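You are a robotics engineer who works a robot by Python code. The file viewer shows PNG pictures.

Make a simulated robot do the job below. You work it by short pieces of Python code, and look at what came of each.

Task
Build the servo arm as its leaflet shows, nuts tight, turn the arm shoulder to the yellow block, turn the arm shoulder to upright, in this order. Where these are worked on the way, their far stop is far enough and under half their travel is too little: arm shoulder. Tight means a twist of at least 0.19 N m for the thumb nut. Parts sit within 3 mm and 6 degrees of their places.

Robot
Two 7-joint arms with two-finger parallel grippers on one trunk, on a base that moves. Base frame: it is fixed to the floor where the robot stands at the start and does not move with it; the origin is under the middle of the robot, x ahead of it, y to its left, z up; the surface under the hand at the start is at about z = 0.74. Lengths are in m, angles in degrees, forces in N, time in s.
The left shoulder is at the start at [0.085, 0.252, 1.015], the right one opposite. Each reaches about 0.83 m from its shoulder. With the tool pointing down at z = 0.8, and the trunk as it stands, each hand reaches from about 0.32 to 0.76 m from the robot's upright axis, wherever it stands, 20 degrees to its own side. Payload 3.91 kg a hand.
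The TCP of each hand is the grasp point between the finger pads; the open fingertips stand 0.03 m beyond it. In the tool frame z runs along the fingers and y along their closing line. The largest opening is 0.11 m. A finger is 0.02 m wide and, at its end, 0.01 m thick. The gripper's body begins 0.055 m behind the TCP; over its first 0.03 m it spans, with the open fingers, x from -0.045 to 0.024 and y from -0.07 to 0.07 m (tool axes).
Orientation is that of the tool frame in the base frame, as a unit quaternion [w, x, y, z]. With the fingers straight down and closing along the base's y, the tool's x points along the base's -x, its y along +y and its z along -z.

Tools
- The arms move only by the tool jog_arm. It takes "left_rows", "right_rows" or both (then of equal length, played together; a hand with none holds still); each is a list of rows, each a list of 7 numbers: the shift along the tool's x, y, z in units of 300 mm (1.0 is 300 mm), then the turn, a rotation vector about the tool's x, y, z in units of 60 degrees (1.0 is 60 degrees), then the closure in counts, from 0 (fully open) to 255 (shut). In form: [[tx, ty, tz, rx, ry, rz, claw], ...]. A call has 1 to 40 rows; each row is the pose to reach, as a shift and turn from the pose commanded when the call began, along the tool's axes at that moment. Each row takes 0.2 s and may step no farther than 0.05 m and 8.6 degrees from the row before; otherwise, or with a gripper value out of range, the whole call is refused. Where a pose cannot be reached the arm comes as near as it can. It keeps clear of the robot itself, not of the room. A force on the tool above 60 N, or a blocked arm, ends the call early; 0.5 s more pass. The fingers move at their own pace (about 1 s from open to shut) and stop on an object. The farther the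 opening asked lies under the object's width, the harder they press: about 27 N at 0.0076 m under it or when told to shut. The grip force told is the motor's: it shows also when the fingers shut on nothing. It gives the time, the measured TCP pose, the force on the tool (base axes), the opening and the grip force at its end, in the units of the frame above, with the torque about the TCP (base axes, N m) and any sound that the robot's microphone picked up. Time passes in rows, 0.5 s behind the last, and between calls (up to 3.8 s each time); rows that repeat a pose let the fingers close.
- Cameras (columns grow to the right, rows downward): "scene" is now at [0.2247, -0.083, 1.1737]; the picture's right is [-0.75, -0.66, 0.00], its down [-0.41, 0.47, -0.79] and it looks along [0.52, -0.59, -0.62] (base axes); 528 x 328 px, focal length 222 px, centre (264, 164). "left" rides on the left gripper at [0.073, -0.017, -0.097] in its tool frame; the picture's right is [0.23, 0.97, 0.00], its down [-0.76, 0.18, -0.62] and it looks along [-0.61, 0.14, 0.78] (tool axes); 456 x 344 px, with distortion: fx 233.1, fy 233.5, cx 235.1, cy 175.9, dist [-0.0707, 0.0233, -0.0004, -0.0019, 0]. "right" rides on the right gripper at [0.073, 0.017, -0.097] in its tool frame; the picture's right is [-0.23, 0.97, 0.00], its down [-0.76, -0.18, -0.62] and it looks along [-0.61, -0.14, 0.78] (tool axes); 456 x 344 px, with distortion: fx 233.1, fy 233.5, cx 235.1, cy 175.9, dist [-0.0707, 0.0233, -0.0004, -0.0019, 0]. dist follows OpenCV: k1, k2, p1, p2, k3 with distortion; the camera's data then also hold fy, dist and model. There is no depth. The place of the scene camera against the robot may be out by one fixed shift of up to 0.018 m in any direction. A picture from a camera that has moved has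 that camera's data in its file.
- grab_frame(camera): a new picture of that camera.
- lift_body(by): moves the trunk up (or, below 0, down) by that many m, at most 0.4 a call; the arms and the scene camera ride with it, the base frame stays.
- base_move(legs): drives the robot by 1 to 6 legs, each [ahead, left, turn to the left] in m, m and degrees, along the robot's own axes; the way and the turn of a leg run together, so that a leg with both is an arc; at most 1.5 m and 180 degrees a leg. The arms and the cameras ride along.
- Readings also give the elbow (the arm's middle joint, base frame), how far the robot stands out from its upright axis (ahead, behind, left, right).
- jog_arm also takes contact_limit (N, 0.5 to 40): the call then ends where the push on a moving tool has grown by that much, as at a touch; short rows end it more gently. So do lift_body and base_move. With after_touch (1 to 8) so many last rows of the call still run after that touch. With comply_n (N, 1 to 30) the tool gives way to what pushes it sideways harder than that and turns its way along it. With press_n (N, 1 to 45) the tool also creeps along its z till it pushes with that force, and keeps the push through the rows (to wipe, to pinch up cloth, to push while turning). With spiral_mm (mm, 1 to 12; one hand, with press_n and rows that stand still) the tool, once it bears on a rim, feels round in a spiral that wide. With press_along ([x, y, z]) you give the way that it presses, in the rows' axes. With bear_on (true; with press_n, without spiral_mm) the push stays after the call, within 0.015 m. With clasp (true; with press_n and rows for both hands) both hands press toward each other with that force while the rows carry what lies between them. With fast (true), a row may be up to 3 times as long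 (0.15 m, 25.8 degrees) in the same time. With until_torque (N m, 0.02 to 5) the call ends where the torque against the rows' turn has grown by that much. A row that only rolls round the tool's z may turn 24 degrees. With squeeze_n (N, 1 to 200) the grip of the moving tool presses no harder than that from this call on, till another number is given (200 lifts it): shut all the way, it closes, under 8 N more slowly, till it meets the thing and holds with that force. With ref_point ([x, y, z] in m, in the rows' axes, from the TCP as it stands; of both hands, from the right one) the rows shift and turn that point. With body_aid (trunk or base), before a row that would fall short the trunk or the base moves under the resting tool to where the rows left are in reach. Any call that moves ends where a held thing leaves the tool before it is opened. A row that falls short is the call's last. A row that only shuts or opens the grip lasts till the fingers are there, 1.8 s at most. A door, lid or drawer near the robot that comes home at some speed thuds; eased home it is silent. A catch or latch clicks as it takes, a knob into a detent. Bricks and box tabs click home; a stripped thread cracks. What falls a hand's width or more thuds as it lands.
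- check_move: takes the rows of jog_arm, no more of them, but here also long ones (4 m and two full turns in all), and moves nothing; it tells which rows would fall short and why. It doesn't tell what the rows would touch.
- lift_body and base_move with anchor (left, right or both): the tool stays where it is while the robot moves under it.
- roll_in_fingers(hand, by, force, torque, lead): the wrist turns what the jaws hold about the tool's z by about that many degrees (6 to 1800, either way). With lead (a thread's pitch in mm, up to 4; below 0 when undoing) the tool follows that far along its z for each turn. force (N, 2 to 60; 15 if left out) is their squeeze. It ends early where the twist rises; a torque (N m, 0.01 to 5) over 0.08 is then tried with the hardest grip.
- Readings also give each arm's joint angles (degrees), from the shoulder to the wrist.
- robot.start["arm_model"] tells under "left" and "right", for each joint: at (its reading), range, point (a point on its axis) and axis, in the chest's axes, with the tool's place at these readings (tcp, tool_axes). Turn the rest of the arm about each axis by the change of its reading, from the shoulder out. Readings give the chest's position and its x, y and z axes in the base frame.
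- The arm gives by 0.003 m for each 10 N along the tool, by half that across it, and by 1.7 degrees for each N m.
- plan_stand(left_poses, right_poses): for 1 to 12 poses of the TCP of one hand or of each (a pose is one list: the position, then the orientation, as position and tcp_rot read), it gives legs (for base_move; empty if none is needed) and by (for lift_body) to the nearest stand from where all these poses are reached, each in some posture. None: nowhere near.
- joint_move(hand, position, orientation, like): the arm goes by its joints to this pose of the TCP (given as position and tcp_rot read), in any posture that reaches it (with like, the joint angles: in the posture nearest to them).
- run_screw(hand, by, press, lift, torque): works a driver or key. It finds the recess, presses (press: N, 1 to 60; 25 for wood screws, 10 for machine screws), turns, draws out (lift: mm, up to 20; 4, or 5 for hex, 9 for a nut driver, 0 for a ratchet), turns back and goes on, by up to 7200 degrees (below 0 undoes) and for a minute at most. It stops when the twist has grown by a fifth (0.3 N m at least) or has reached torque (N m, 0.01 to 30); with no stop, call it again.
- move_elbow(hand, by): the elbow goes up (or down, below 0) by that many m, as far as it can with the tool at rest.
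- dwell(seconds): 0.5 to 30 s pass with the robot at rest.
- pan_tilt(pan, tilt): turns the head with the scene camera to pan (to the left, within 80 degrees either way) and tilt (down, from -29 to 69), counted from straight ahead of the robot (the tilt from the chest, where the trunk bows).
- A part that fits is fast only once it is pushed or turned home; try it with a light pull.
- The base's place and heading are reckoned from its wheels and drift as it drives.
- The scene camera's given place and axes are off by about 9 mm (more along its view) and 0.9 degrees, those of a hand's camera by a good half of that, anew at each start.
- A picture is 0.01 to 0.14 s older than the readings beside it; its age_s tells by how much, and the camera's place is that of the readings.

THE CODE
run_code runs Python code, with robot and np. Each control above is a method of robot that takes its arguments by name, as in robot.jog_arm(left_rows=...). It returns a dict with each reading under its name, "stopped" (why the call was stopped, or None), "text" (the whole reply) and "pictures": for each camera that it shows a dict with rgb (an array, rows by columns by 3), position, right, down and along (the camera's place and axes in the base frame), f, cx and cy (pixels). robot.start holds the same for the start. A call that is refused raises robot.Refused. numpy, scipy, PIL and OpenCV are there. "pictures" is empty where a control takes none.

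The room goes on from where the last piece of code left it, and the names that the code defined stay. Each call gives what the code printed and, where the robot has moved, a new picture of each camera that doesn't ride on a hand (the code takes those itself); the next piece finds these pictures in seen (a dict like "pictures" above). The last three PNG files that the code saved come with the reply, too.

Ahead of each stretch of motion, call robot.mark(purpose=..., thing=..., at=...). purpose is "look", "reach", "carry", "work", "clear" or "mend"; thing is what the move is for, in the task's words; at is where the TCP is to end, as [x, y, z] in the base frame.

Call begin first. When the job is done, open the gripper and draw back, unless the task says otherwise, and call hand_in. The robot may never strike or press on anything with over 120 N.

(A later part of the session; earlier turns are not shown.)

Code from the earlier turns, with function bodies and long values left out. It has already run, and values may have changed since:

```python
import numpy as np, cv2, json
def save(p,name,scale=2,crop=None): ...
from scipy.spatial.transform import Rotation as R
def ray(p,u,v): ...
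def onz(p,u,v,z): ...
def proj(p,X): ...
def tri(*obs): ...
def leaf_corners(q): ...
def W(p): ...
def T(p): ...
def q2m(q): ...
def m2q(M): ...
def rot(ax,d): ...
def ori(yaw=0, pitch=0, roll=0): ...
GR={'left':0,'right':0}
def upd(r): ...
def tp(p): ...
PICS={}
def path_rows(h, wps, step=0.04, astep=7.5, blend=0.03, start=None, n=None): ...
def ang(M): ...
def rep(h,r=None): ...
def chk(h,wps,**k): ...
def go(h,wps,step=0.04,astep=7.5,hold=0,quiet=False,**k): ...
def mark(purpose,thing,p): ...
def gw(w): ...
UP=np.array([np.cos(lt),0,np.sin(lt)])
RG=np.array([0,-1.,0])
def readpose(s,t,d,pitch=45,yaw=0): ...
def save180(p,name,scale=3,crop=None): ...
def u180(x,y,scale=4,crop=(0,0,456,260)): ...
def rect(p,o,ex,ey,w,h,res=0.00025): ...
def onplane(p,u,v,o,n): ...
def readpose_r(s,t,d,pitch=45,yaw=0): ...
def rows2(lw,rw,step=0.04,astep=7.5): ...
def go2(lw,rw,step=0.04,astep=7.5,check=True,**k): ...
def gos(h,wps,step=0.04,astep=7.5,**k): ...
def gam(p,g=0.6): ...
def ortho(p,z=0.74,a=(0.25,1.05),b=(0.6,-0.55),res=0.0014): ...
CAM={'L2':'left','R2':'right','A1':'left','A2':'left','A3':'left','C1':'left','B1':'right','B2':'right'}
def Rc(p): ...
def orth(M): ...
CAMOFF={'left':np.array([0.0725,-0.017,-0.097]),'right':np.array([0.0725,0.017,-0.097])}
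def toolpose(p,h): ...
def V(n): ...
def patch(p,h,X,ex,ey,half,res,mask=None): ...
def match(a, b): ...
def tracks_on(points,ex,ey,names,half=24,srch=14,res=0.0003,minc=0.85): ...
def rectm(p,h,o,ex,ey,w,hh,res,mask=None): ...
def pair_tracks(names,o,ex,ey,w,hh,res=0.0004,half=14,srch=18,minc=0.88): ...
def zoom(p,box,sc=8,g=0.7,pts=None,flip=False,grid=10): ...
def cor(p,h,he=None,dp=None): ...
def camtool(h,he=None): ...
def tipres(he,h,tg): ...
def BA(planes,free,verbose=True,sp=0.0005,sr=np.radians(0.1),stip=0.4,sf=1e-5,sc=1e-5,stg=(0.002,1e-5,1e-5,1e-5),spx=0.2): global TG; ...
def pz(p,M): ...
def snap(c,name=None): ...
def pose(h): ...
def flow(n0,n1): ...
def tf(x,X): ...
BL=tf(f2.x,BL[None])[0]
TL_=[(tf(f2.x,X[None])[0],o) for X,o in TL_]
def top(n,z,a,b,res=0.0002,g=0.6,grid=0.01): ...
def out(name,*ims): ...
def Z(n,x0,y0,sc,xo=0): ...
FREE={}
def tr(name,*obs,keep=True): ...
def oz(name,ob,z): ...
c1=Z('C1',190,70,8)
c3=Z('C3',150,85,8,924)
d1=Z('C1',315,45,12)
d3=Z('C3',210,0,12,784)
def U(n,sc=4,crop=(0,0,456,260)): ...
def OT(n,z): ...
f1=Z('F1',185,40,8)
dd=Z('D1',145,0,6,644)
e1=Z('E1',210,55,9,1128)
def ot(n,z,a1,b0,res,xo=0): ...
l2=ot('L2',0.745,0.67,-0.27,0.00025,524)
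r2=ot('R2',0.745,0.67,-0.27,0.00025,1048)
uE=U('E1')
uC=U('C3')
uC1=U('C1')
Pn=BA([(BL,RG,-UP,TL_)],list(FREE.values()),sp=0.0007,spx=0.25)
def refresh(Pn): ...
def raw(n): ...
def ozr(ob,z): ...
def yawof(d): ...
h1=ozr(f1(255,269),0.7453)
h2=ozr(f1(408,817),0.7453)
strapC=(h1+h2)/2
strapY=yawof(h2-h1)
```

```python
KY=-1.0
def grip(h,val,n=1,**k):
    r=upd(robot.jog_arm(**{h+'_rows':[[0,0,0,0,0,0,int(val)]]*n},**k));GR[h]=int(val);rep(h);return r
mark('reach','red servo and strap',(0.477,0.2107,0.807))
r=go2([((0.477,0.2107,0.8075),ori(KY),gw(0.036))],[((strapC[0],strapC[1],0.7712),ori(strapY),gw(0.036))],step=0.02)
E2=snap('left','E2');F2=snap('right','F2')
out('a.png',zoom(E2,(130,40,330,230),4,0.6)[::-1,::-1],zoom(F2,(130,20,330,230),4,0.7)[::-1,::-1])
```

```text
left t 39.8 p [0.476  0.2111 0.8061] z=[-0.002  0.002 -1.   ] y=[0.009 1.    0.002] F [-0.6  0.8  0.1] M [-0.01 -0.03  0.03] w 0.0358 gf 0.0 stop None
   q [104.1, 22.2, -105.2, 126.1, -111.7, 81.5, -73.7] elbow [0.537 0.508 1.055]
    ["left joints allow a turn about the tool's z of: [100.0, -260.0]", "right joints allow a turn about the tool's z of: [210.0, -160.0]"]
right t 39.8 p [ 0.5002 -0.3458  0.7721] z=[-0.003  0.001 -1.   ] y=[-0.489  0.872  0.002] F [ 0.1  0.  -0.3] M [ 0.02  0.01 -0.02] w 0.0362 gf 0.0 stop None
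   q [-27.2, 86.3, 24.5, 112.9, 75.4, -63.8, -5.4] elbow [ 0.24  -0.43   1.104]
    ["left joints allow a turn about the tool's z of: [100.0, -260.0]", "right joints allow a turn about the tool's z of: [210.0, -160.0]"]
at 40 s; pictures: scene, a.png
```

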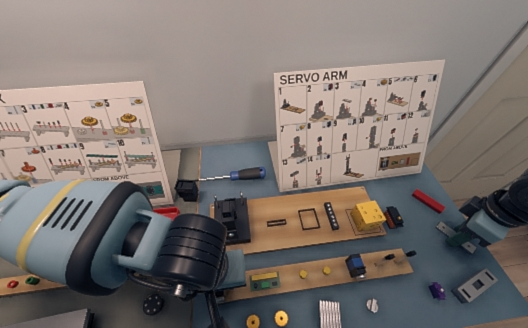

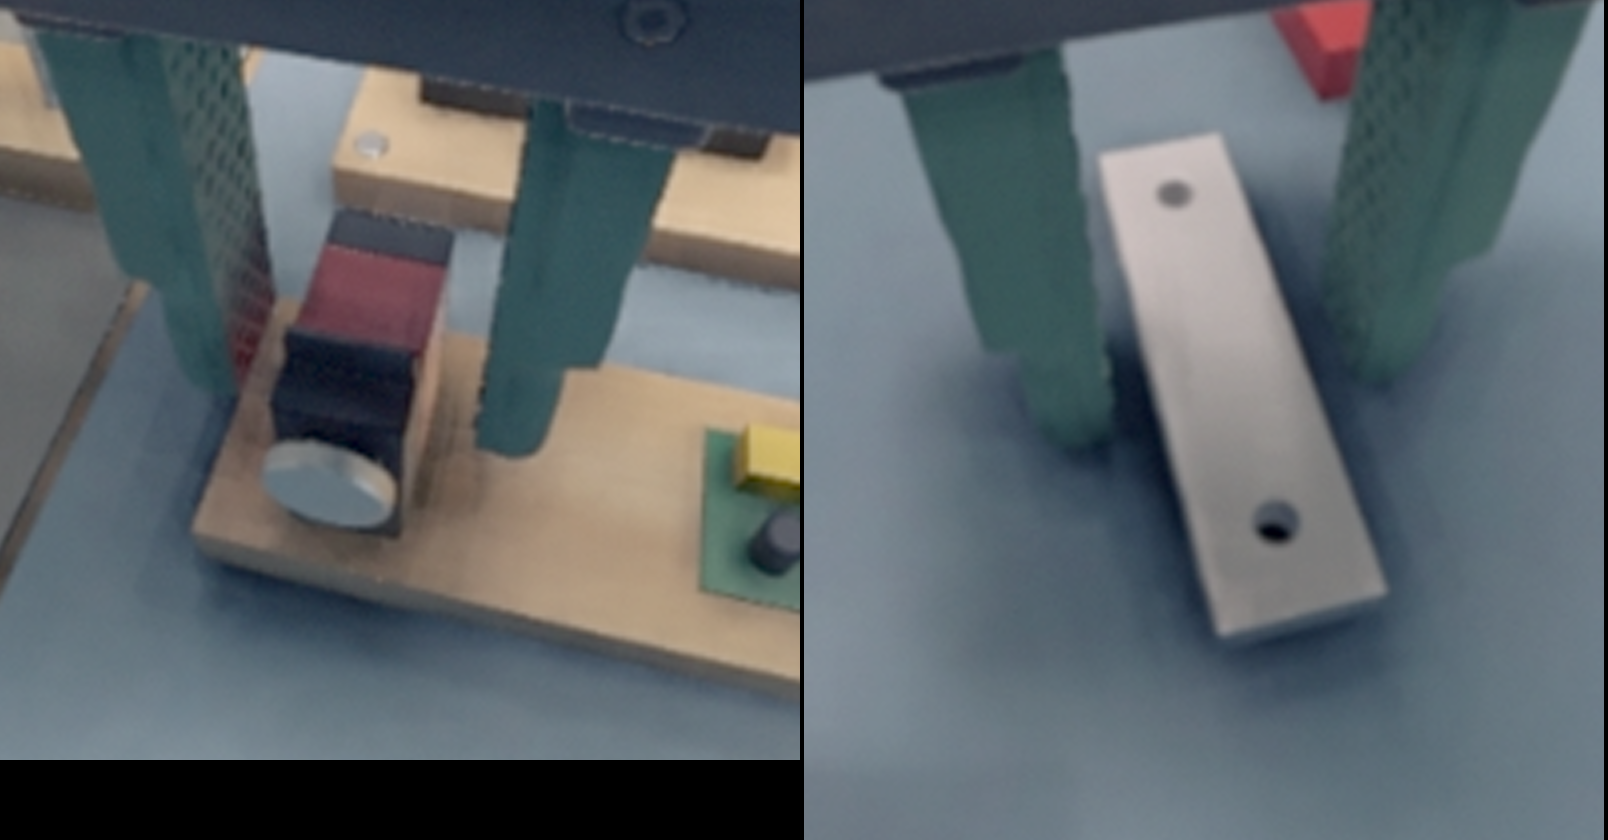

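```python
mark('reach','red servo and strap',(0.477,0.2107,0.807))
dz=0.0012/0.3
r=upd(robot.jog_arm(left_rows=[[0,0,0,0,0,0,GR['left']],[0,0,0,0,0,0,255]],right_rows=[[0,0,dz,0,0,0,GR['right']],[0,0,dz,0,0,0,255]]));GR['left']=GR['right']=255
rep('left');rep('right')
E3=snap('left','E3');F3=snap('right','F3')
out('a.png',zoom(E3,(130,40,330,230),4,0.6)[::-1,::-1],zoom(F3,(130,20,330,230),4,0.7)[::-1,::-1])
```

```text
left t 40.6 p [0.4764 0.2103 0.8063] z=[-0.001  0.    -1.   ] y=[0.018 1.    0.   ] F [-0.1 -0.2 -0.2] M [ 0.01 -0.03  0.  ] w 0.0193 gf 27.0 stop None
   q [104.2, 22.2, -105.2, 126.1, -111.7, 81.4, -74.1] elbow [0.537 0.508 1.051]
    ["left joints allow a turn about the tool's z of: [100.0, -260.0]", "right joints allow a turn about the tool's z of: [210.0, -160.0]"]
right t 40.6 p [ 0.5007 -0.3451  0.7711] z=[-0.003  0.002 -1.   ] y=[-0.492  0.871  0.003] F [ 0.7 -0.1 -0.1] M [-0.03  0.06  0.01] w 0.0209 gf 26.9 stop None
   q [-27.3, 86.8, 24.2, 112.8, 75.5, -63.2, -5.0] elbow [ 0.242 -0.428  1.107]
    ["left joints allow a turn about the tool's z of: [100.0, -260.0]", "right joints allow a turn about the tool's z of: [210.0, -160.0]"]
at 41 s; pictures: scene, a.png
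```

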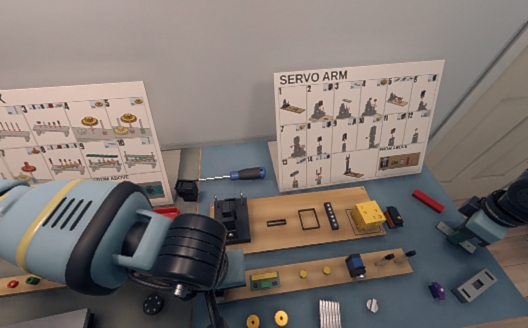

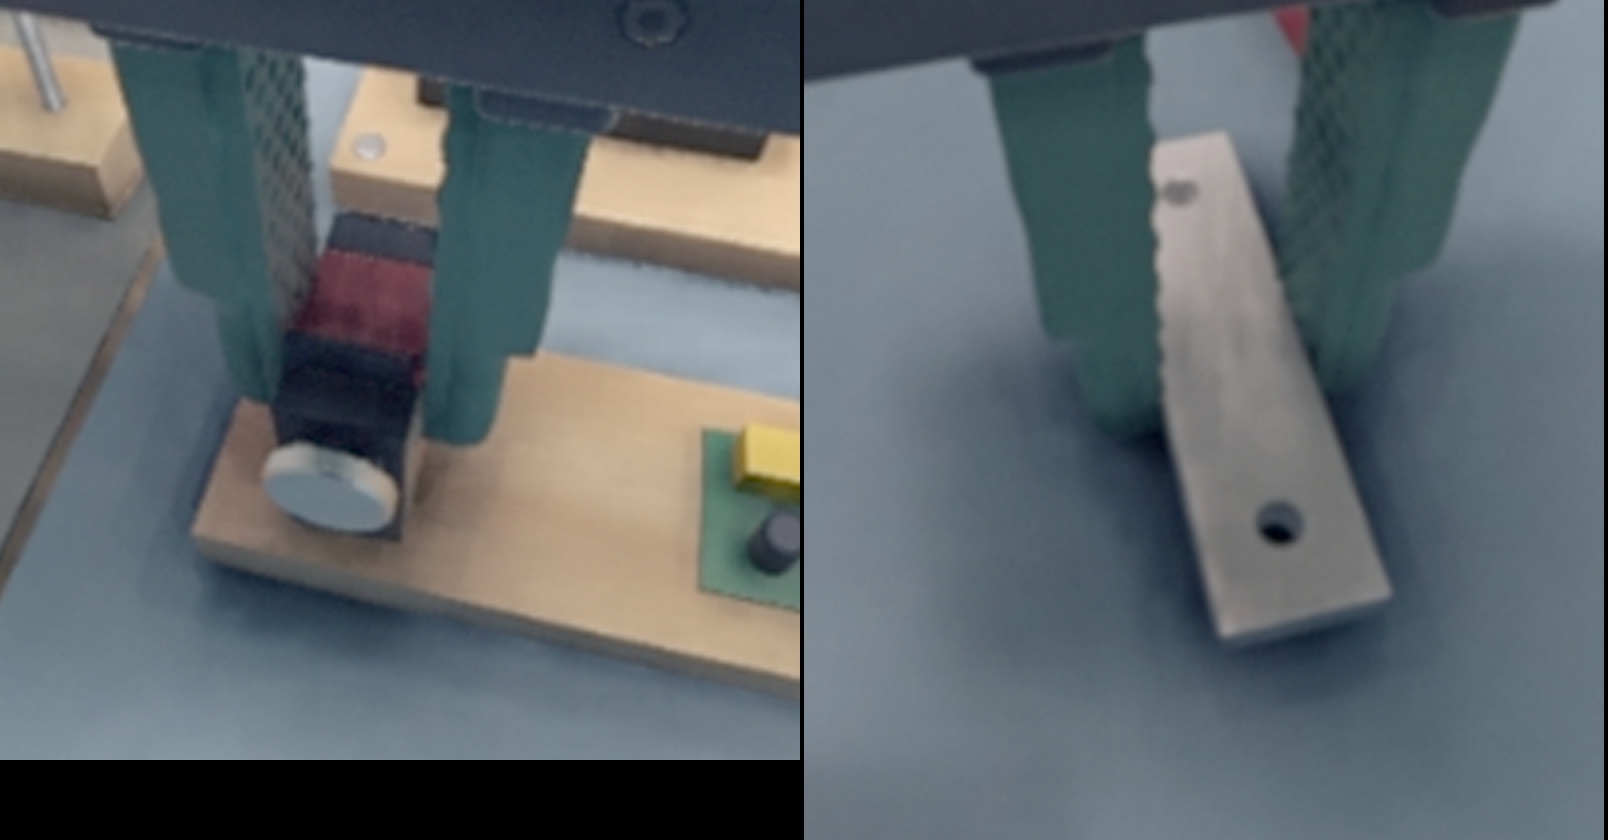

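```python
def campose(h,C,yaw,pitch):
    M=ori(yaw,pitch);return np.array(C)-M@CAMOFF[h],M
pr,Mr=campose('right',(0.635,-0.075,0.97),70,35);print(pr)
mark('carry','red servo',(0.64,0.215,0.965))
pl,_=pose('left');p0,_=pose('right')
r=go2([(pl+[0,0,0.02],None)],[(p0+[0,0,0.02],None)],step=0.012)
r=go2([((0.485,0.215,0.90),None),((0.55,0.222,0.955),None),((0.635,0.215,0.965),ori(KY))],[((0.51,-0.32,0.88),ori(35,5)),(pr,Mr)],step=0.035)
if r:
    E4=snap('left','E4');F4=snap('right','F4')
    save180(gam(E4,0.55),'a.png',4,(0,0,456,260));save180(gam(F4,0.55),'b.png',4,(0,0,456,260))
```

```text
[0.6903 0.0273 0.9321]
left t 41.5 p [0.4761 0.2096 0.8259] z=[-0.002 -0.001 -1.   ] y=[ 0.017  1.    -0.001] F [ 0.3 -0.1 -0.2] M [-0.01  0.02  0.01] w 0.0193 gf 27.0 stop None
   q [106.1, 22.6, -103.1, 127.8, -108.8, 82.9, -73.6] elbow [0.543 0.509 1.063]
    ["left joints allow a turn about the tool's z of: [100.0, -260.0]", "right joints allow a turn about the tool's z of: [180.0, -160.0]"]
right t 41.5 p [ 0.4998 -0.3446  0.7908] z=[-0.003  0.002 -1.   ] y=[-0.491  0.871  0.003] F [-0.2  1.  -0.1] M [-0.01 -0.01  0.  ] w 0.0209 gf 26.9 stop None
   q [-25.5, 82.8, 28.1, 114.9, 75.0, -69.8, -6.4] elbow [ 0.224 -0.428  1.095]
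    ["left joints allow a turn about the tool's z of: [100.0, -260.0]", "right joints allow a turn about the tool's z of: [180.0, -160.0]"]
left t 44.8 p [0.6347 0.2161 0.9665] z=[-0.001  0.001 -1.   ] y=[0.016 1.    0.001] F [-0.1  0.3 -0.2] M [ 0.01  0.   -0.01] w 0.0193 gf 27.3 stop None
   q [121.1, 23.2, -89.4, 102.1, -86.4, 91.3, -102.2] elbow [0.547 0.511 1.146]
    ["left joints allow a turn about the tool's z of: [70.0, -270.0]", "right joints allow a turn about the tool's z of: [210.0, -160.0]"]
right t 44.8 p [0.6895 0.0282 0.9301] z=[ 0.197  0.541 -0.818] y=[-0.94   0.341 -0.001] F [-0.2 -1.2 -0.6] M [ 0.01 -0.01 -0.02] w 0.0209 gf 27.0 stop None
   q [-43.1, 136.6, 57.5, 108.5, 108.5, -33.7, -17.4] elbow [ 0.482 -0.308  1.199]
    ["left joints allow a turn about the tool's z of: [70.0, -270.0]", "right joints allow a turn about the tool's z of: [210.0, -160.0]"]
at 45 s; pictures: scene, a.png, b.png
```

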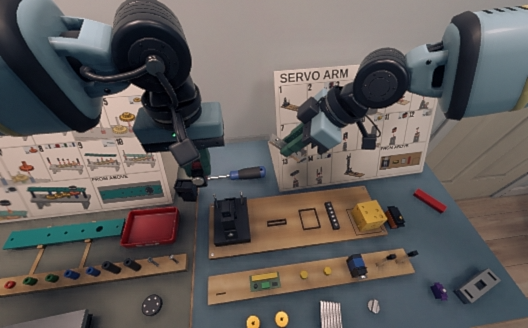

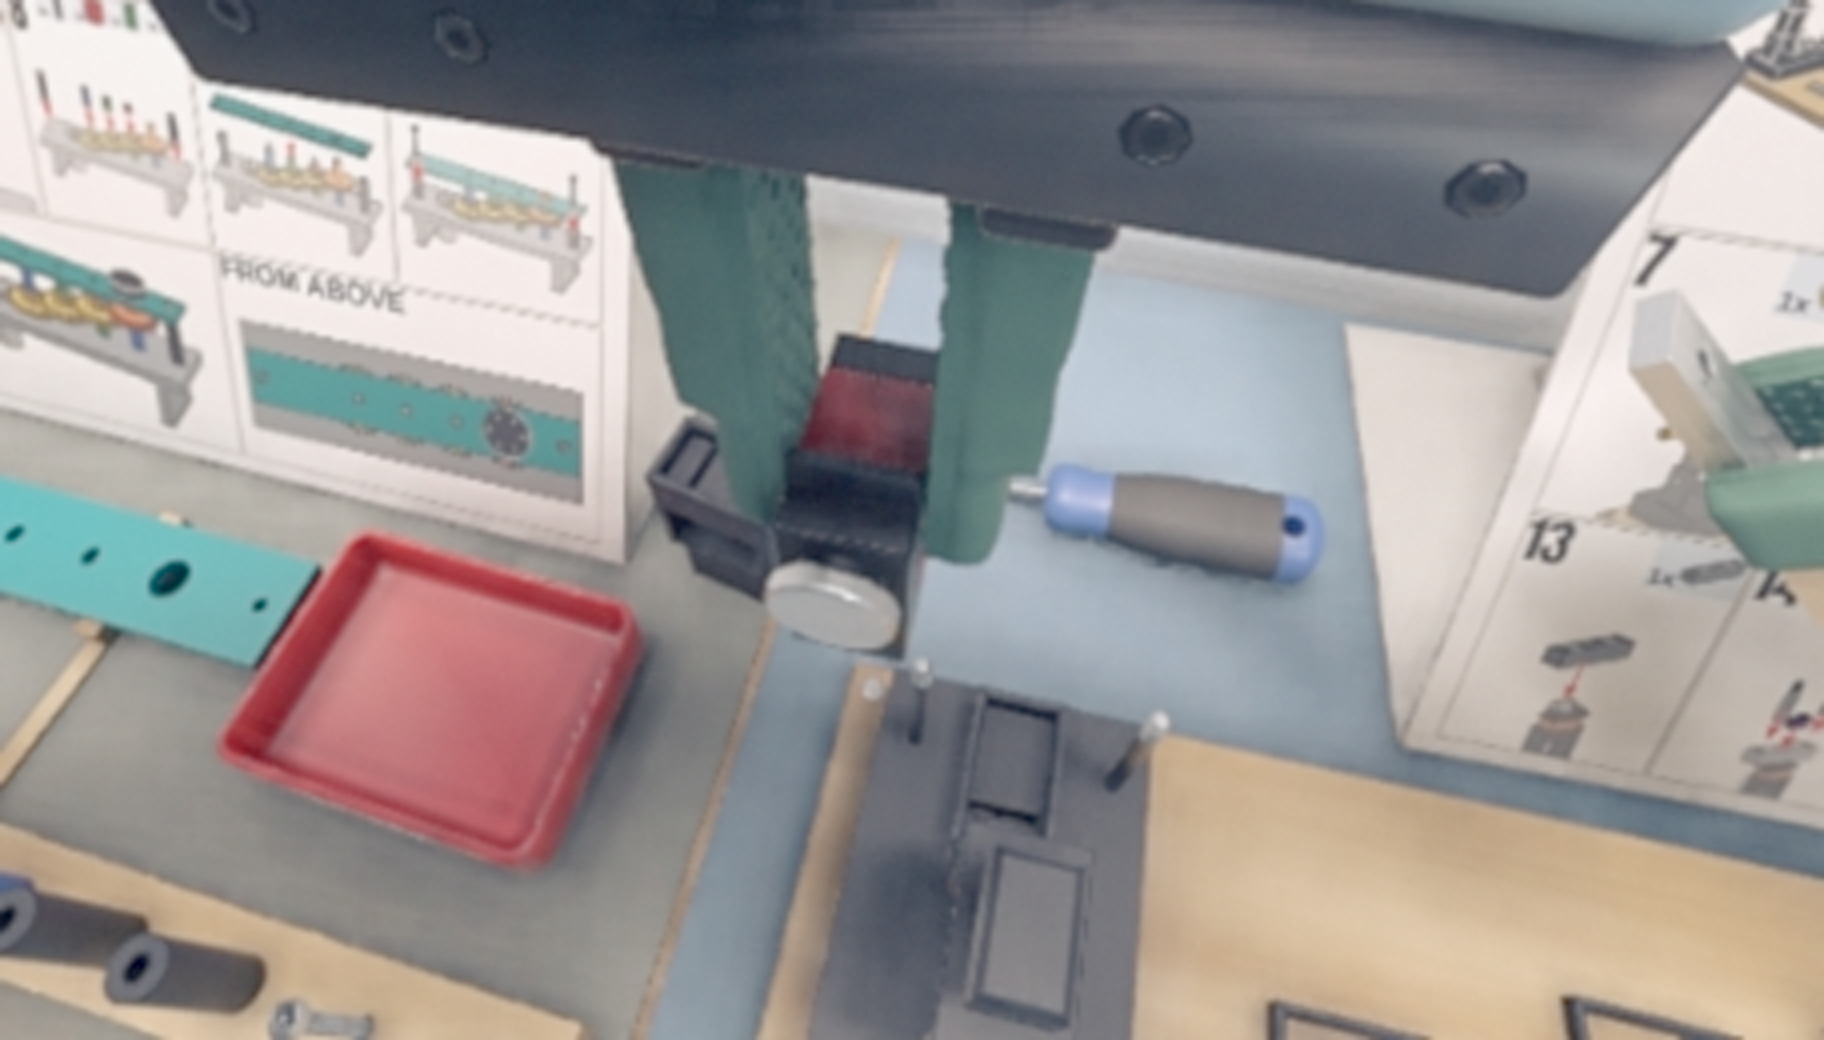

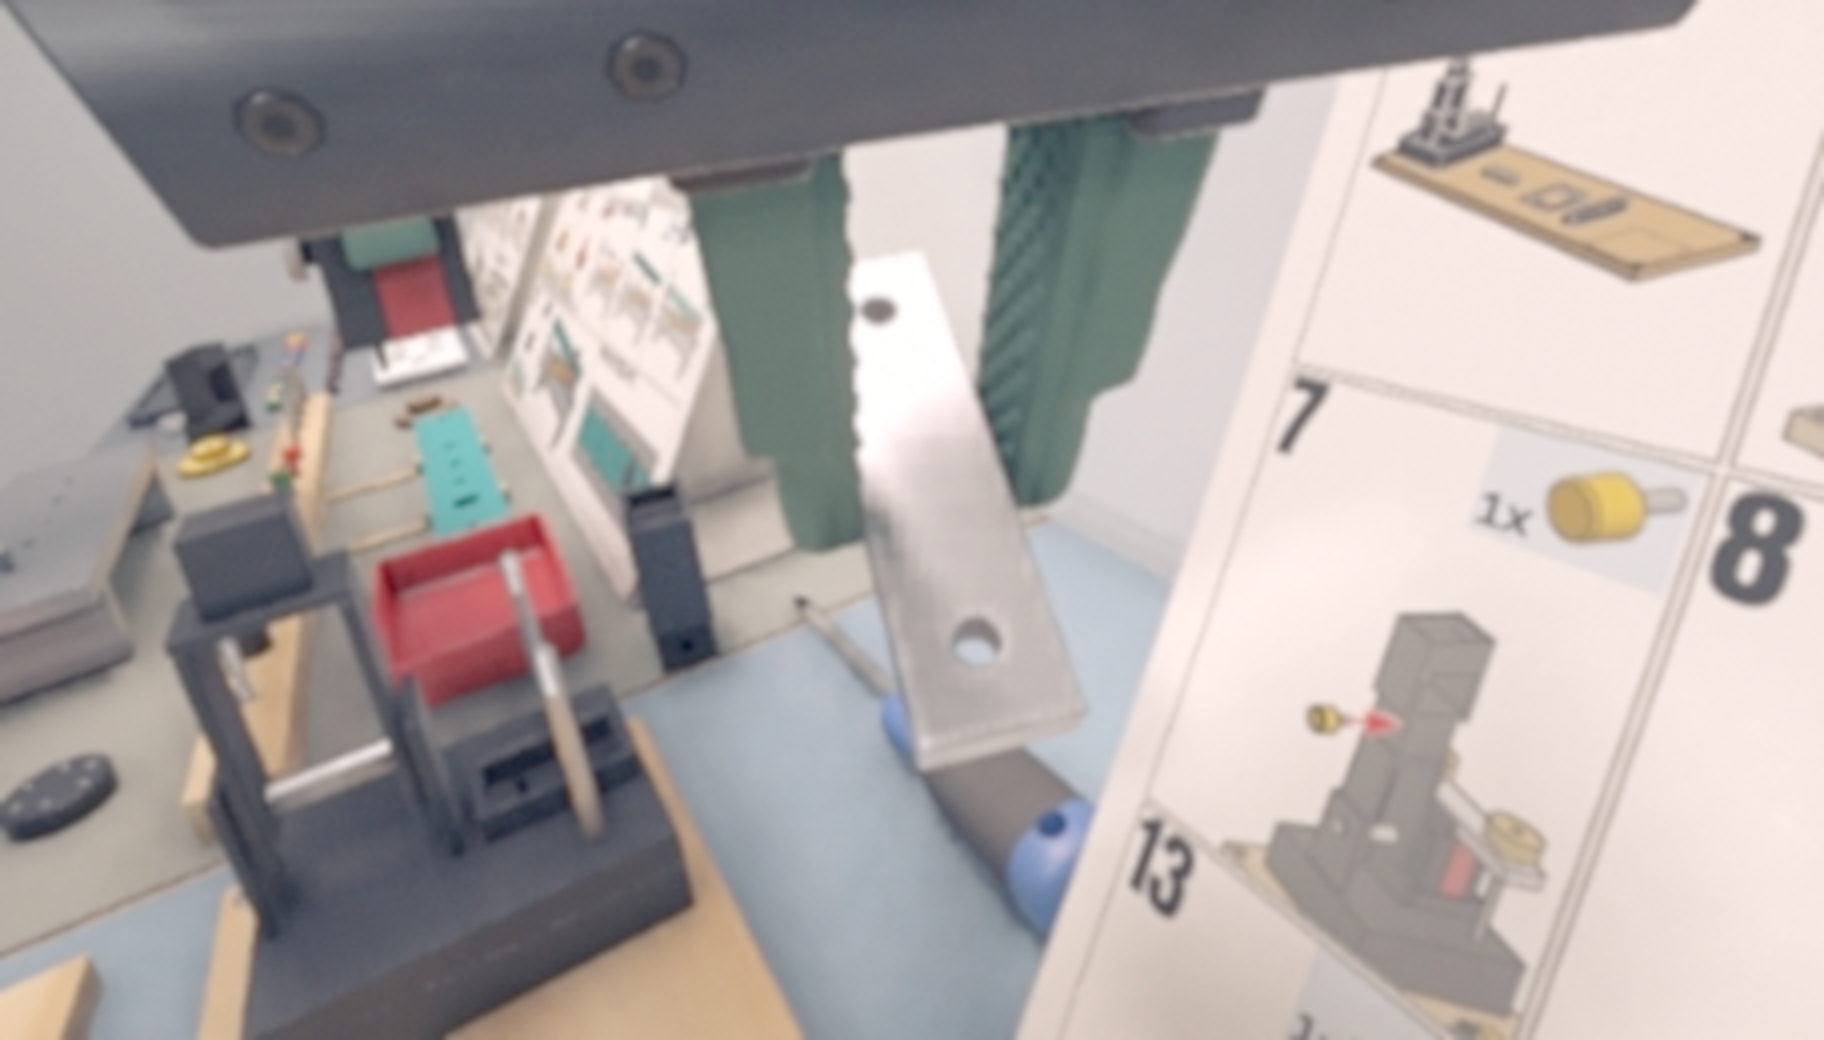

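```python
out('a.png',zoom(PICS['E4'],(155,0,240,105),9,0.45)[::-1,::-1],zoom(PICS['F4'],(275,20,425,145),7,0.45)[::-1,::-1])
def ZF(n,x1,y1,sc,xo=0): return lambda x,y:(n,x1-(x-xo+1)/sc,y1-(y+1)/sc)
def side(n,b,a,z,res=0.0001,g=0.45,grid=0.005):
    p=V(n) if isinstance(n,str) else n
    im=rect(gam(p,g),np.array([a[0],b,z[1]]),np.array([1.,0,0]),np.array([0,0,-1.]),a[1]-a[0],z[1]-z[0],res).copy()
    for zz in np.arange(np.ceil(z[0]/grid)*grid,z[1],grid):
        y=int(round((z[1]-zz)/res));cv2.line(im,(0,y),(10,y),(255,0,255),1);cv2.putText(im,'%d'%round(zz*1e3),(12,y+4),0,0.4,(255,0,255),1)
    for aa in np.arange(np.ceil(a[0]/grid)*grid,a[1],grid):
        x=int(round((aa-a[0])/res));cv2.line(im,(x,0),(x,10),(255,0,255),1);cv2.putText(im,'%d'%round(aa*1e3),(x-12,22),0,0.4,(255,0,255),1)
    return im
out('b.png',top('E4',0.790,(0.595,0.67),(0.215,0.14),0.0001,0.45,0.005),side('F4',0.165,(0.555,0.665),(0.775,0.89),0.00012))
```

```text
at 45 s; pictures: a.png, b.png
```

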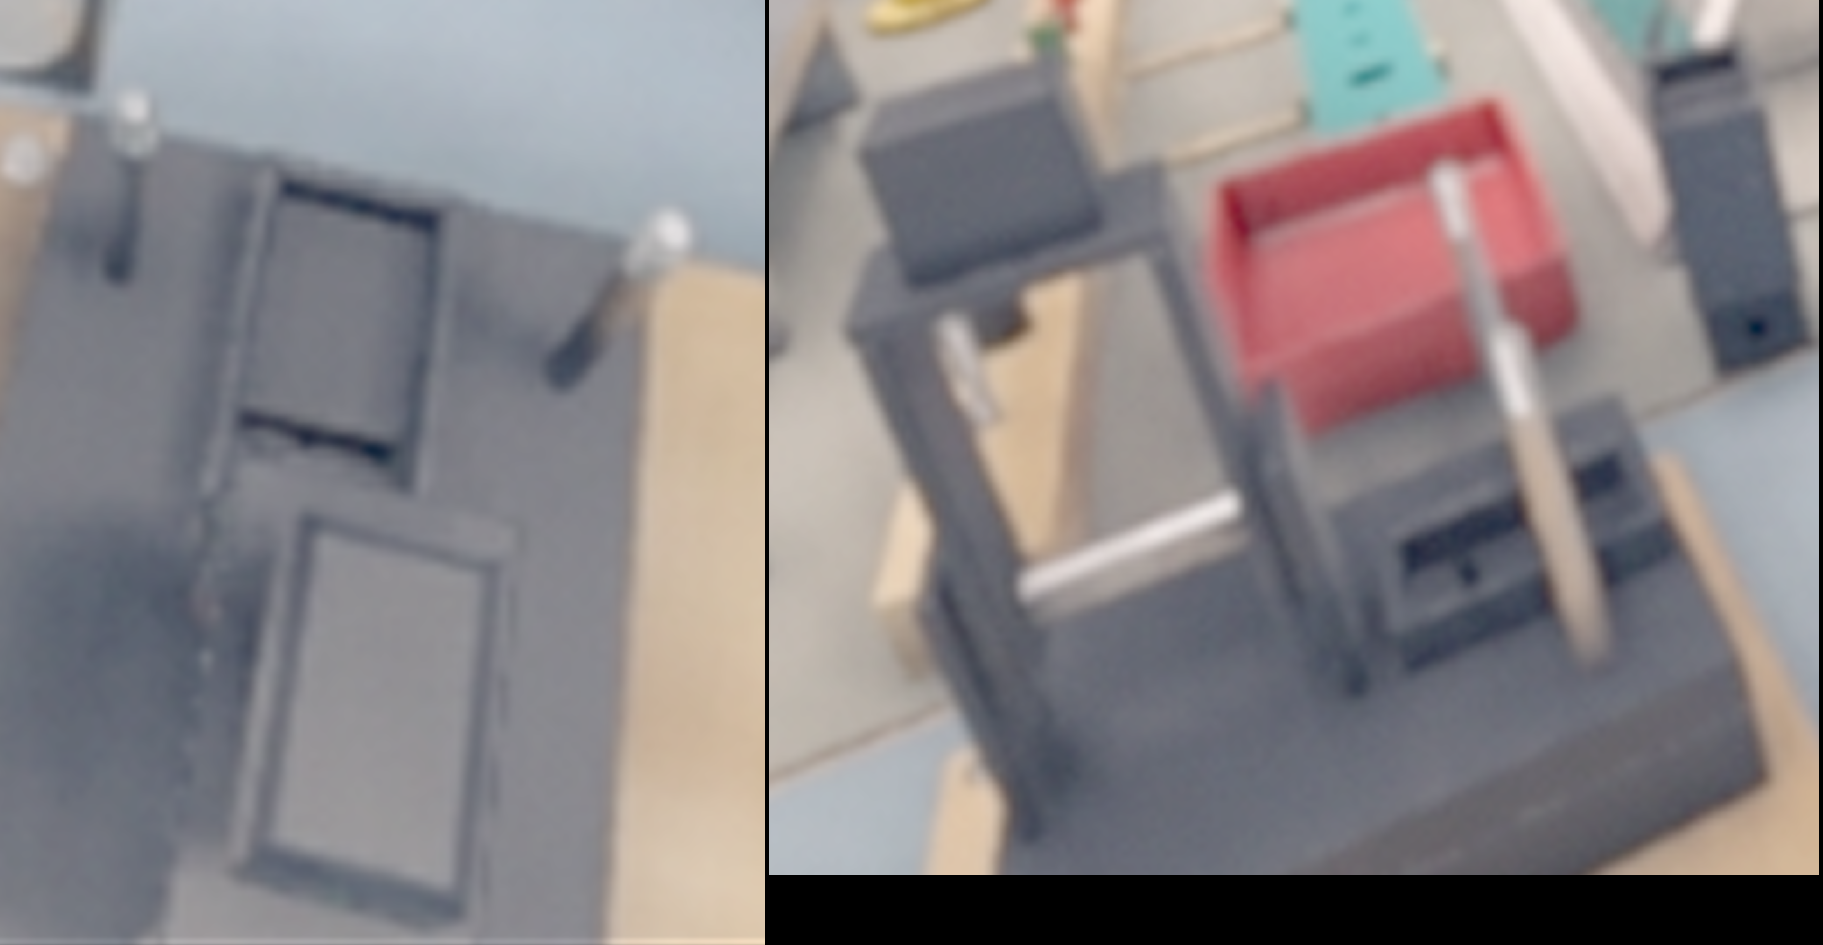

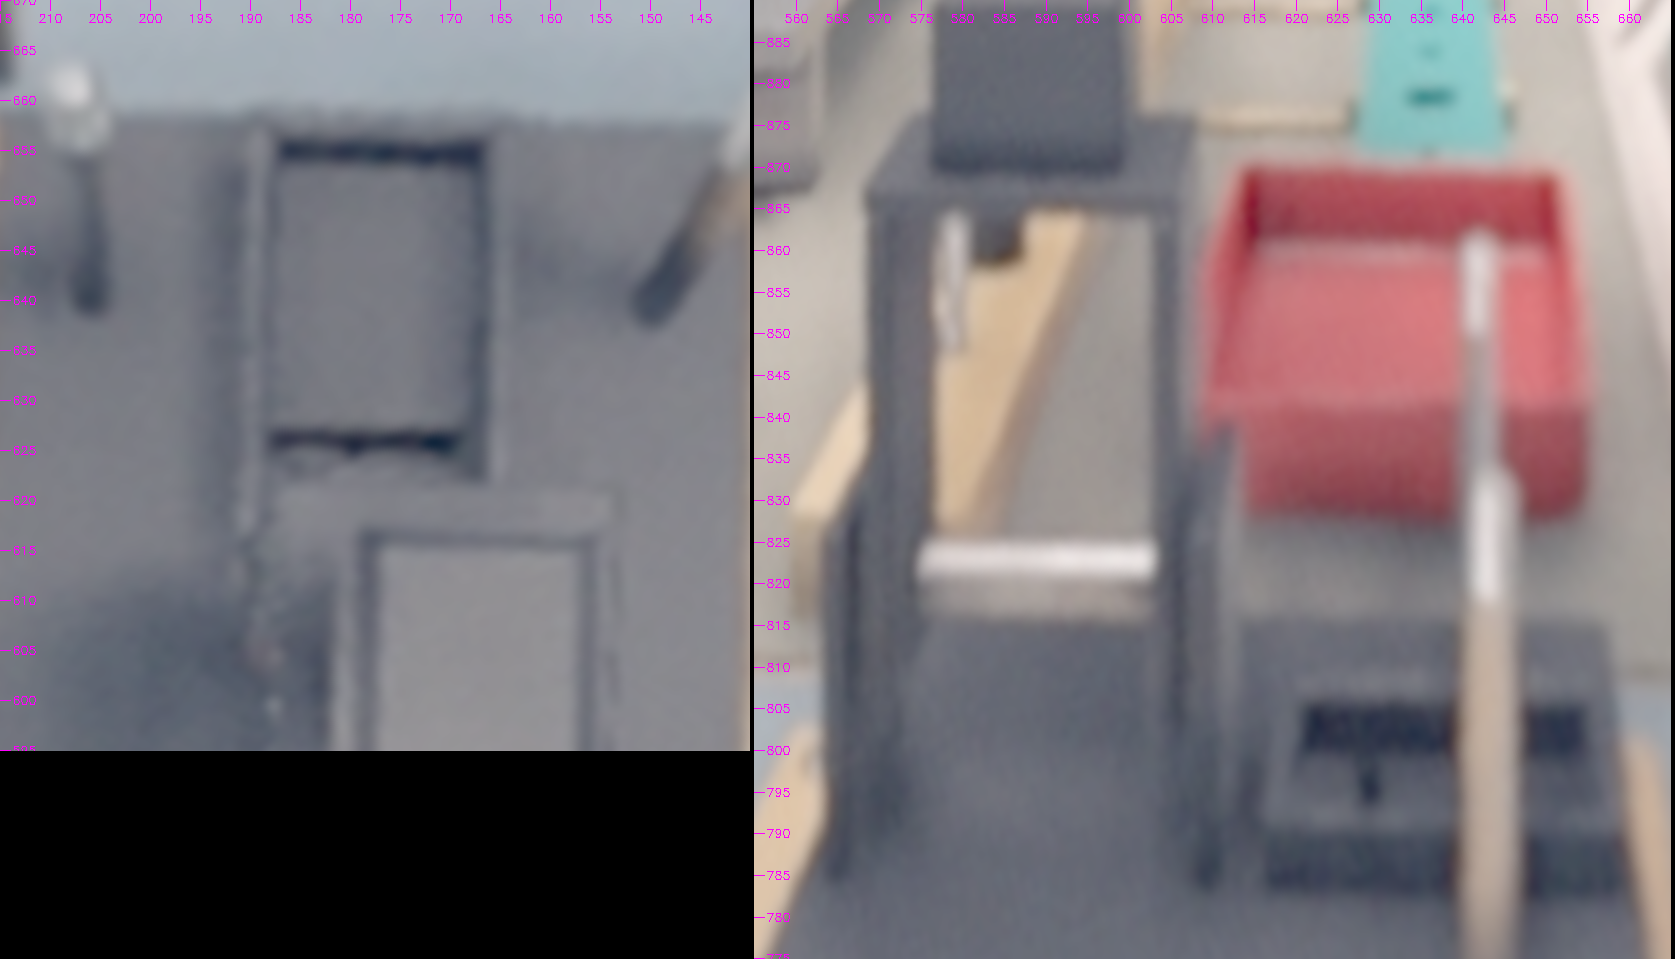

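```python
e4=ZF('E4',240,105,9);f4=ZF('F4',425,145,7,769);uE4=U('E4');uF4=U('F4')
def add(name,*obs):
    X,ob=FREE[name];ob=dict(ob)
    for n,u,v in obs: ob[n]=(u,v)
    tr(name,*[(n,*uv) for n,uv in ob.items()])
add('stLt',e4(132,110),f4(1444,168));add('stRt',e4(668,232),f4(1508,332))
add('stLf',e4(118,268));add('stRf',e4(564,372),f4(1592,648))
add('btBL',f4(1622,395));add('btBR',f4(1730,632));add('sFR',f4(845,325))
tr('pkBL',e4(282,180),c1(308,706),f4(1620,455))
tr('pkBR',e4(442,214),c1(224,643))
tr('scrBL',e4(22,158),c3(1458,657))
tr('drvHole',uE4(1293,526),uF4(1051,823))
tr('gH1',uE4(168,578),uC(334,290),uF4(465,501))
tr('tBRt',f4(1055,98),c1(525,820),c3(1030,845));FREE.pop('tBR')
tr('bbBR',f4(1768,780),c1(97,455))
def ba(**k):
    global Pn
    Pn=BA([(BL,RG,-UP,TL_)],list(FREE.values()),sp=0.0007,spx=0.25,**k);refresh(Pn)
ba()
for n in ['stLt','stRt','stLf','stRf','pkBL','pkBR','btBL','btBR','sFR','tBRt','bbBR']: print(n,(FREE[n][0]*1e3).round(1))
```

```text
stLt     [642.8 206.  841.2] [ 0.3  0.4  0.1  1.2 -0.4  0.2  0.7 -1.6]
stRt     [642.3 148.4 840.7] [ 0.2  0.6 -0.1  0.3 -0.2  0.7  0.8 -1.4]
stLf     [643.1 205.9 781.5] [ 0.2 -0.1  0.1  0.1 -0.3  0.2]
stRf     [640.7 148.  784.3] [ 0.3  1.   0.1  1.  -0.3 -0.5  0.6 -2.2]
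btBL     [663.  216.7 780.6] [-0.3  0.3  0.1  0.1  0.4 -0.5]
btBR     [659.  137.6 784.1] [ 0.5  1.1 -0.4  1.   0.8 -2.7]
sFR      [567.5 166.6 865.9] [ 0.9  0.6 -0.6  1.   0.3 -1.4]
pkBL     [656.4 187.1 788.2] [ 0.  -0.  -0.3  0.8  0.5 -0.9]
pkBR     [655.5 166.4 789.3] [ 0.2 -0.5 -0.4  0.2]
scrBL    [663.8 223.4 752.1] [-0.4 -0.1  0.4  0.1]
drvHole  [745.1  88.8 771.4] [-0.   0.3  0.2 -0.3]
gH1      [641.3 482.9 759.4] [ 0.4 -0.  -0.2  0.5  0.1 -0.4]
tBRt     [597.3 170.7 886.9] [ 0.9  0.  -1.1  0.1  0.8 -0.2]
bbBR     [658.9 136.5 757.4] [ 0.7 -1.4 -0.3  1. ]
cost img 197.6 prior 38.1 tip 9.0 step 1.4955173434930766e-05 TG [ 9.3775 30.0001 55.1002  0.0002] [0.0995 0.01   0.01   0.01  ]
left mm [ 0.72 -1.68 -3.34] +- [0.32 0.32 0.32] deg [-0.14 -1.02 -0.18] +- [0.09 0.12 0.07] intr [-0. -0.  0.] [0. 0. 0.] tip [ 0.1 -0.  -0.1  0.1  0.1 -0.4 -0.   0.5]
right mm [-2.06  4.38  3.37] +- [0.32 0.34 0.33] deg [-0.21 -0.65  0.11] +- [0.11 0.13 0.08] intr [-0. -0. -0.] [0. 0. 0.] tip [-0.2  0.   0.2  0.2 -0.2  0.6 -0.1 -0.7]
A1 163 med px 0.03 [-0.3  0.4  0.4] [-0.1  -0.02  0.06]
A2 203 med px 0.03 [ 1.7 -0.5 -0.7] [ 0.04 -0.05 -0.06]
A3 100 med px 0.05 [-0.1 -0.1  0. ] [ 0.01 -0.01  0.04]
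B1 84 med px 0.04 [ 0.3 -0.1  0.6] [ 0.08  0.02 -0.06]
B2 72 med px 0.04 [-0.3  0.7 -0.7] [-0.03  0.    0.01]
C1 96 med px 0.04 [ 0.9 -0.4  0.6] [-0.05 -0.09 -0.06]
C3 28 med px 0.06 [-0.3 -0.5 -0.5] [ 0.02 -0.01 -0.02]
D1 3 med px 0.05 [ 0.2  0.2 -0.1] [ 0.01 -0.01 -0.  ]
E1 14 med px 0.06 [-0.5  0.   0.4] [ 0.    0.02 -0.09]
E4 9 med px 0.11 [-0.1 -0.2  0.1] [0.02 0.07 0.03]
F1 5 med px 0.05 [-0.3  0.4 -0.2] [0.01 0.01 0.01]
F4 11 med px 0.10 [-0.9 -0.6 -0.7] [-0.05  0.01  0.  ]
L2 77 med px 0.08 [-0.4  0.8  0.3] [0.04 0.03 0.08]
R2 9 med px 0.12 [ 0.1 -0.1  0.6] [ 0.04 -0.08  0.03]
stLt [642.6 206.1 840.9]
stRt [642.4 148.5 840.4]
stLf [642.4 205.9 782.9]
stRf [641.  148.3 784.6]
pkBL [656.4 187.1 787.6]
pkBR [655.2 166.3 790.9]
btBL [662.8 216.8 780.9]
btBR [660.3 137.5 781.1]
sFR [566.8 167.1 865.7]
tBRt [595.8 170.6 889.2]
bbBR [659.2 136.9 756.4]
at 45 s; pictures: none, as the robot has not moved
```

```python
mark('carry','red servo',(0.6363,0.1772,0.84))
gos('left',[((0.639,0.185,0.94),None),((0.6385,0.1772,0.90),ori(KY)),((0.6372,0.1772,0.868),None)],step=0.02)
E5=snap('left','E5');F5=snap('right','F5')
out('b.png',zoom(E5,(150,30,300,170),5,0.5)[::-1,::-1],side(F5,0.167,(0.585,0.675),(0.775,0.875),0.00011))
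```

```text
left t 46.5 p [0.6374 0.1769 0.8675] z=[-0.001  0.002 -1.   ] y=[0.017 1.    0.002] F [-0.6  0.3 -1.9] M [-0.03  0.02 -0.01] w 0.0193 gf 27.0 stop None
   q [112.1, 16.0, -96.1, 95.6, -95.7, 83.1, -101.0] elbow [0.554 0.471 1.096]
    ["left joints allow a turn about the tool's z of: [70.0, -280.0]"]
at 47 s; pictures: scene, b.png
```

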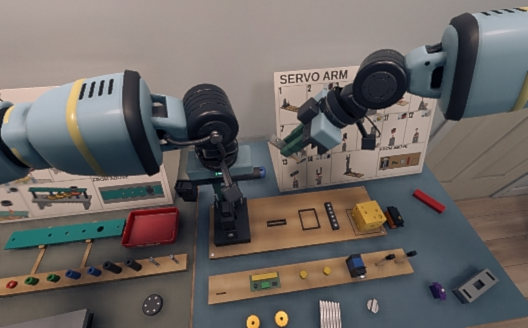

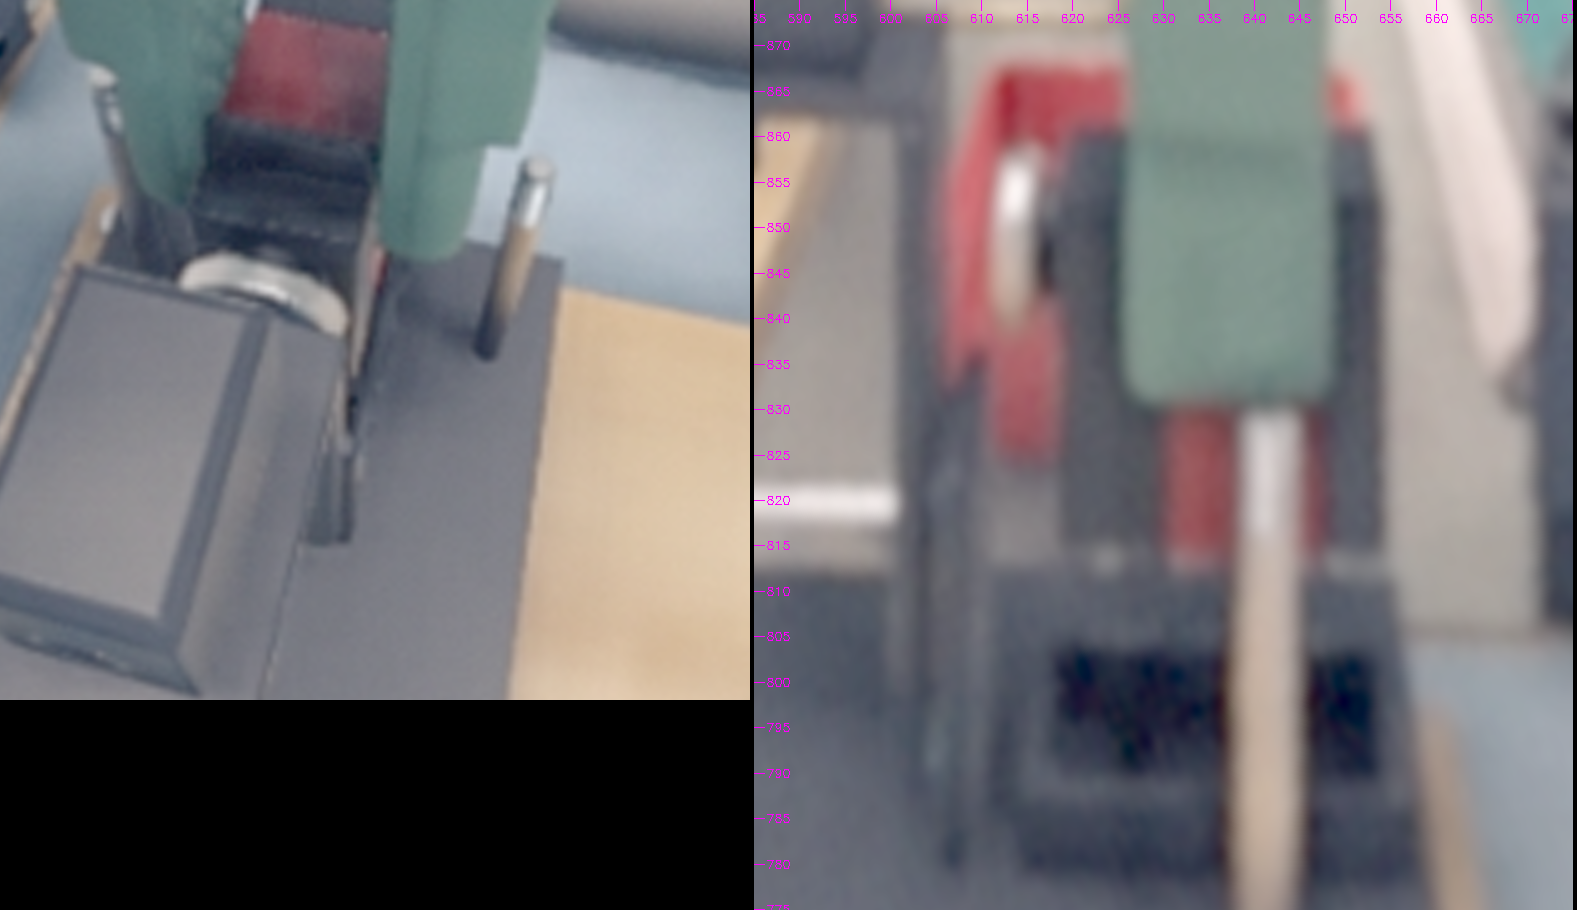

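```python
def rel(h,d,dur=None,step=0.005,g=None,dyaw=0,hold=0,**k):
    p,M=pose(h)
    return go(h,[(p+np.array(d,float),rot('z',dyaw)@M,g)],step=step,hold=hold,**k)
mark('carry','red servo',(0.6363,0.1772,0.838))
r=rel('left',(-0.0006,0.0003,-0.033),contact_limit=6)
F6=snap('right','F6');E6=snap('left','E6')
out('b.png',zoom(E6,(150,30,300,170),5,0.5)[::-1,::-1],side(F6,0.167,(0.585,0.675),(0.775,0.875),0.00011))
```

```text
left t 48.2 p [0.6371 0.1785 0.8351] z=[ 0.     0.002 -1.   ] y=[0.017 1.    0.002] F [2.2 0.8 3.4] M [ 0.07 -0.05 -0.01] w 0.0193 gf 27.3 stop None
   q [109.3, 15.7, -97.9, 94.4, -98.6, 80.7, -101.3] elbow [0.556 0.47  1.08 ]
    ["left joints allow a turn about the tool's z of: [70.0, -290.0]"]
at 48 s; pictures: scene, b.png
```

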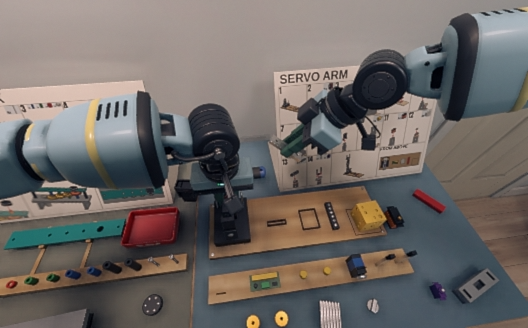

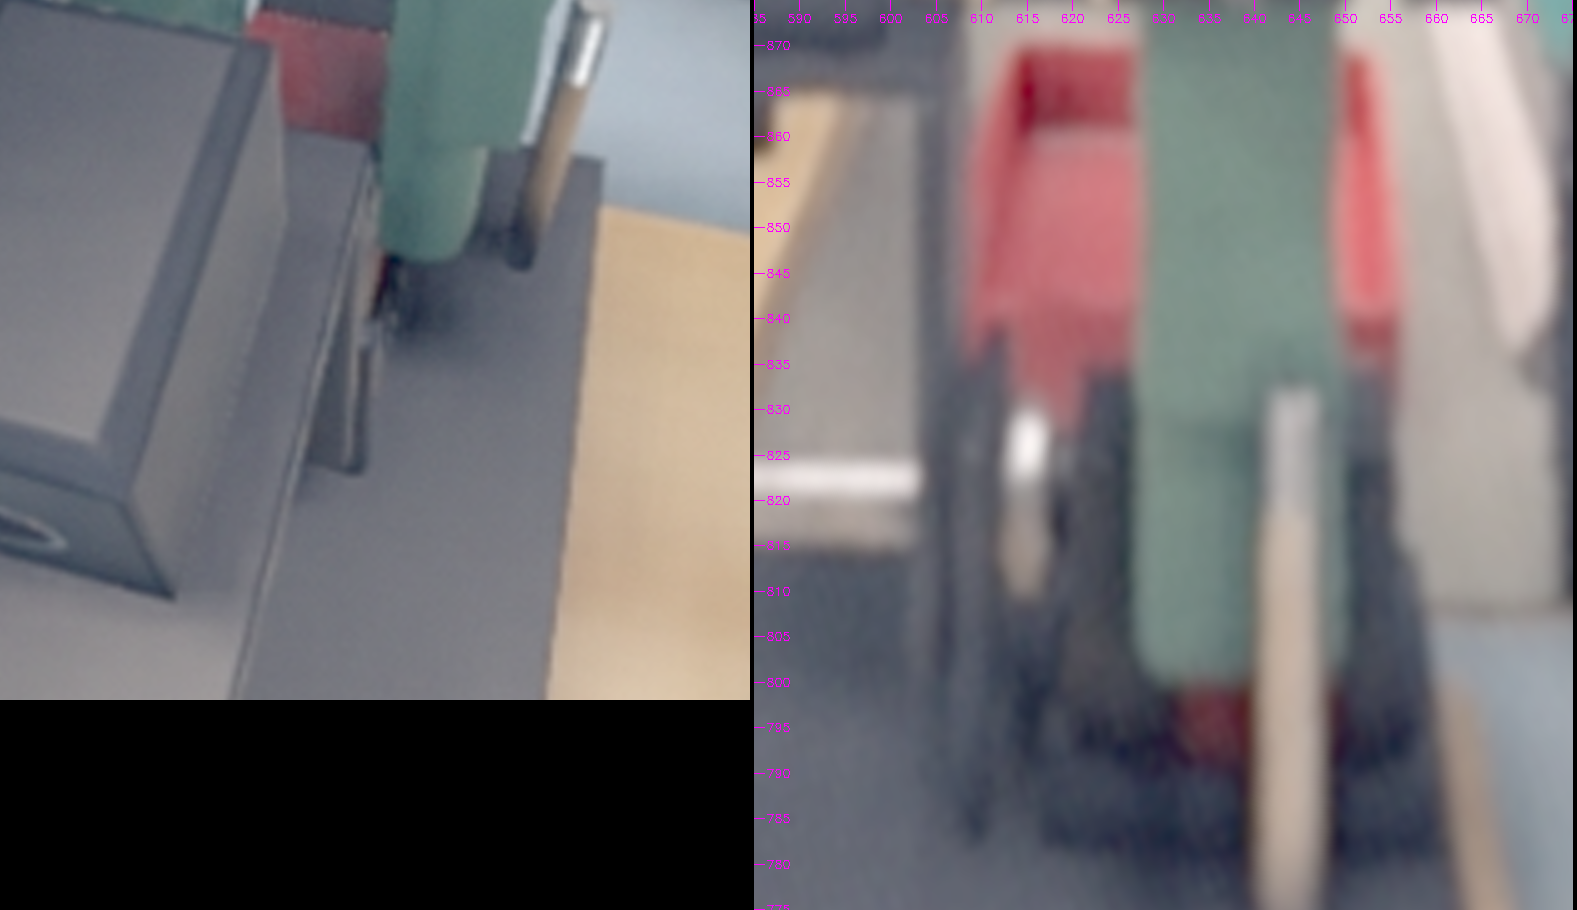

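```python
mark('work','red servo',(0.6371,0.178,0.833))
r=rel('left',(0,0,-0.003),step=0.0015,hold=2)
for n in ('F4','F5','F6'):
    t,M=toolpose(PICS[n],'right');print(n,t,np.degrees(R.from_matrix(M@toolpose(PICS['F4'],'right')[1].T).as_rotvec()))
for n in ('F5','F6'):
    g=lambda n:cv2.cvtColor(PICS[n]['rgb'],cv2.COLOR_RGB2GRAY)[0:128,0:128].astype(np.float32)
    print(cv2.phaseCorrelate(g('F4'),g(n)))
```

```text
left t 49.1 p [0.6371 0.1785 0.8352] z=[-0.001  0.002 -1.   ] y=[0.017 1.    0.002] F [-1.   1.4  9.1] M [ 0.05  0.04 -0.01] w 0.0193 gf 26.6 stop None
   q [109.3, 15.6, -97.9, 94.2, -98.5, 80.7, -101.5] elbow [0.556 0.47  1.08 ]
    ["left joints allow a turn about the tool's z of: [70.0, -290.0]"]
F4 [0.6895 0.0282 0.9301] [0. 0. 0.]
F5 [0.6883 0.027  0.9302] [-0.2559  0.219   0.0188]
F6 [0.6899 0.0261 0.9319] [-0.1947  0.1031 -0.0655]
((1.5223805962448296, -0.49828446796409764), 1.0717578665353358)
((1.672835845723469, 1.1825937131633992), 1.2358046798035502)
at 49 s; pictures: scene
```

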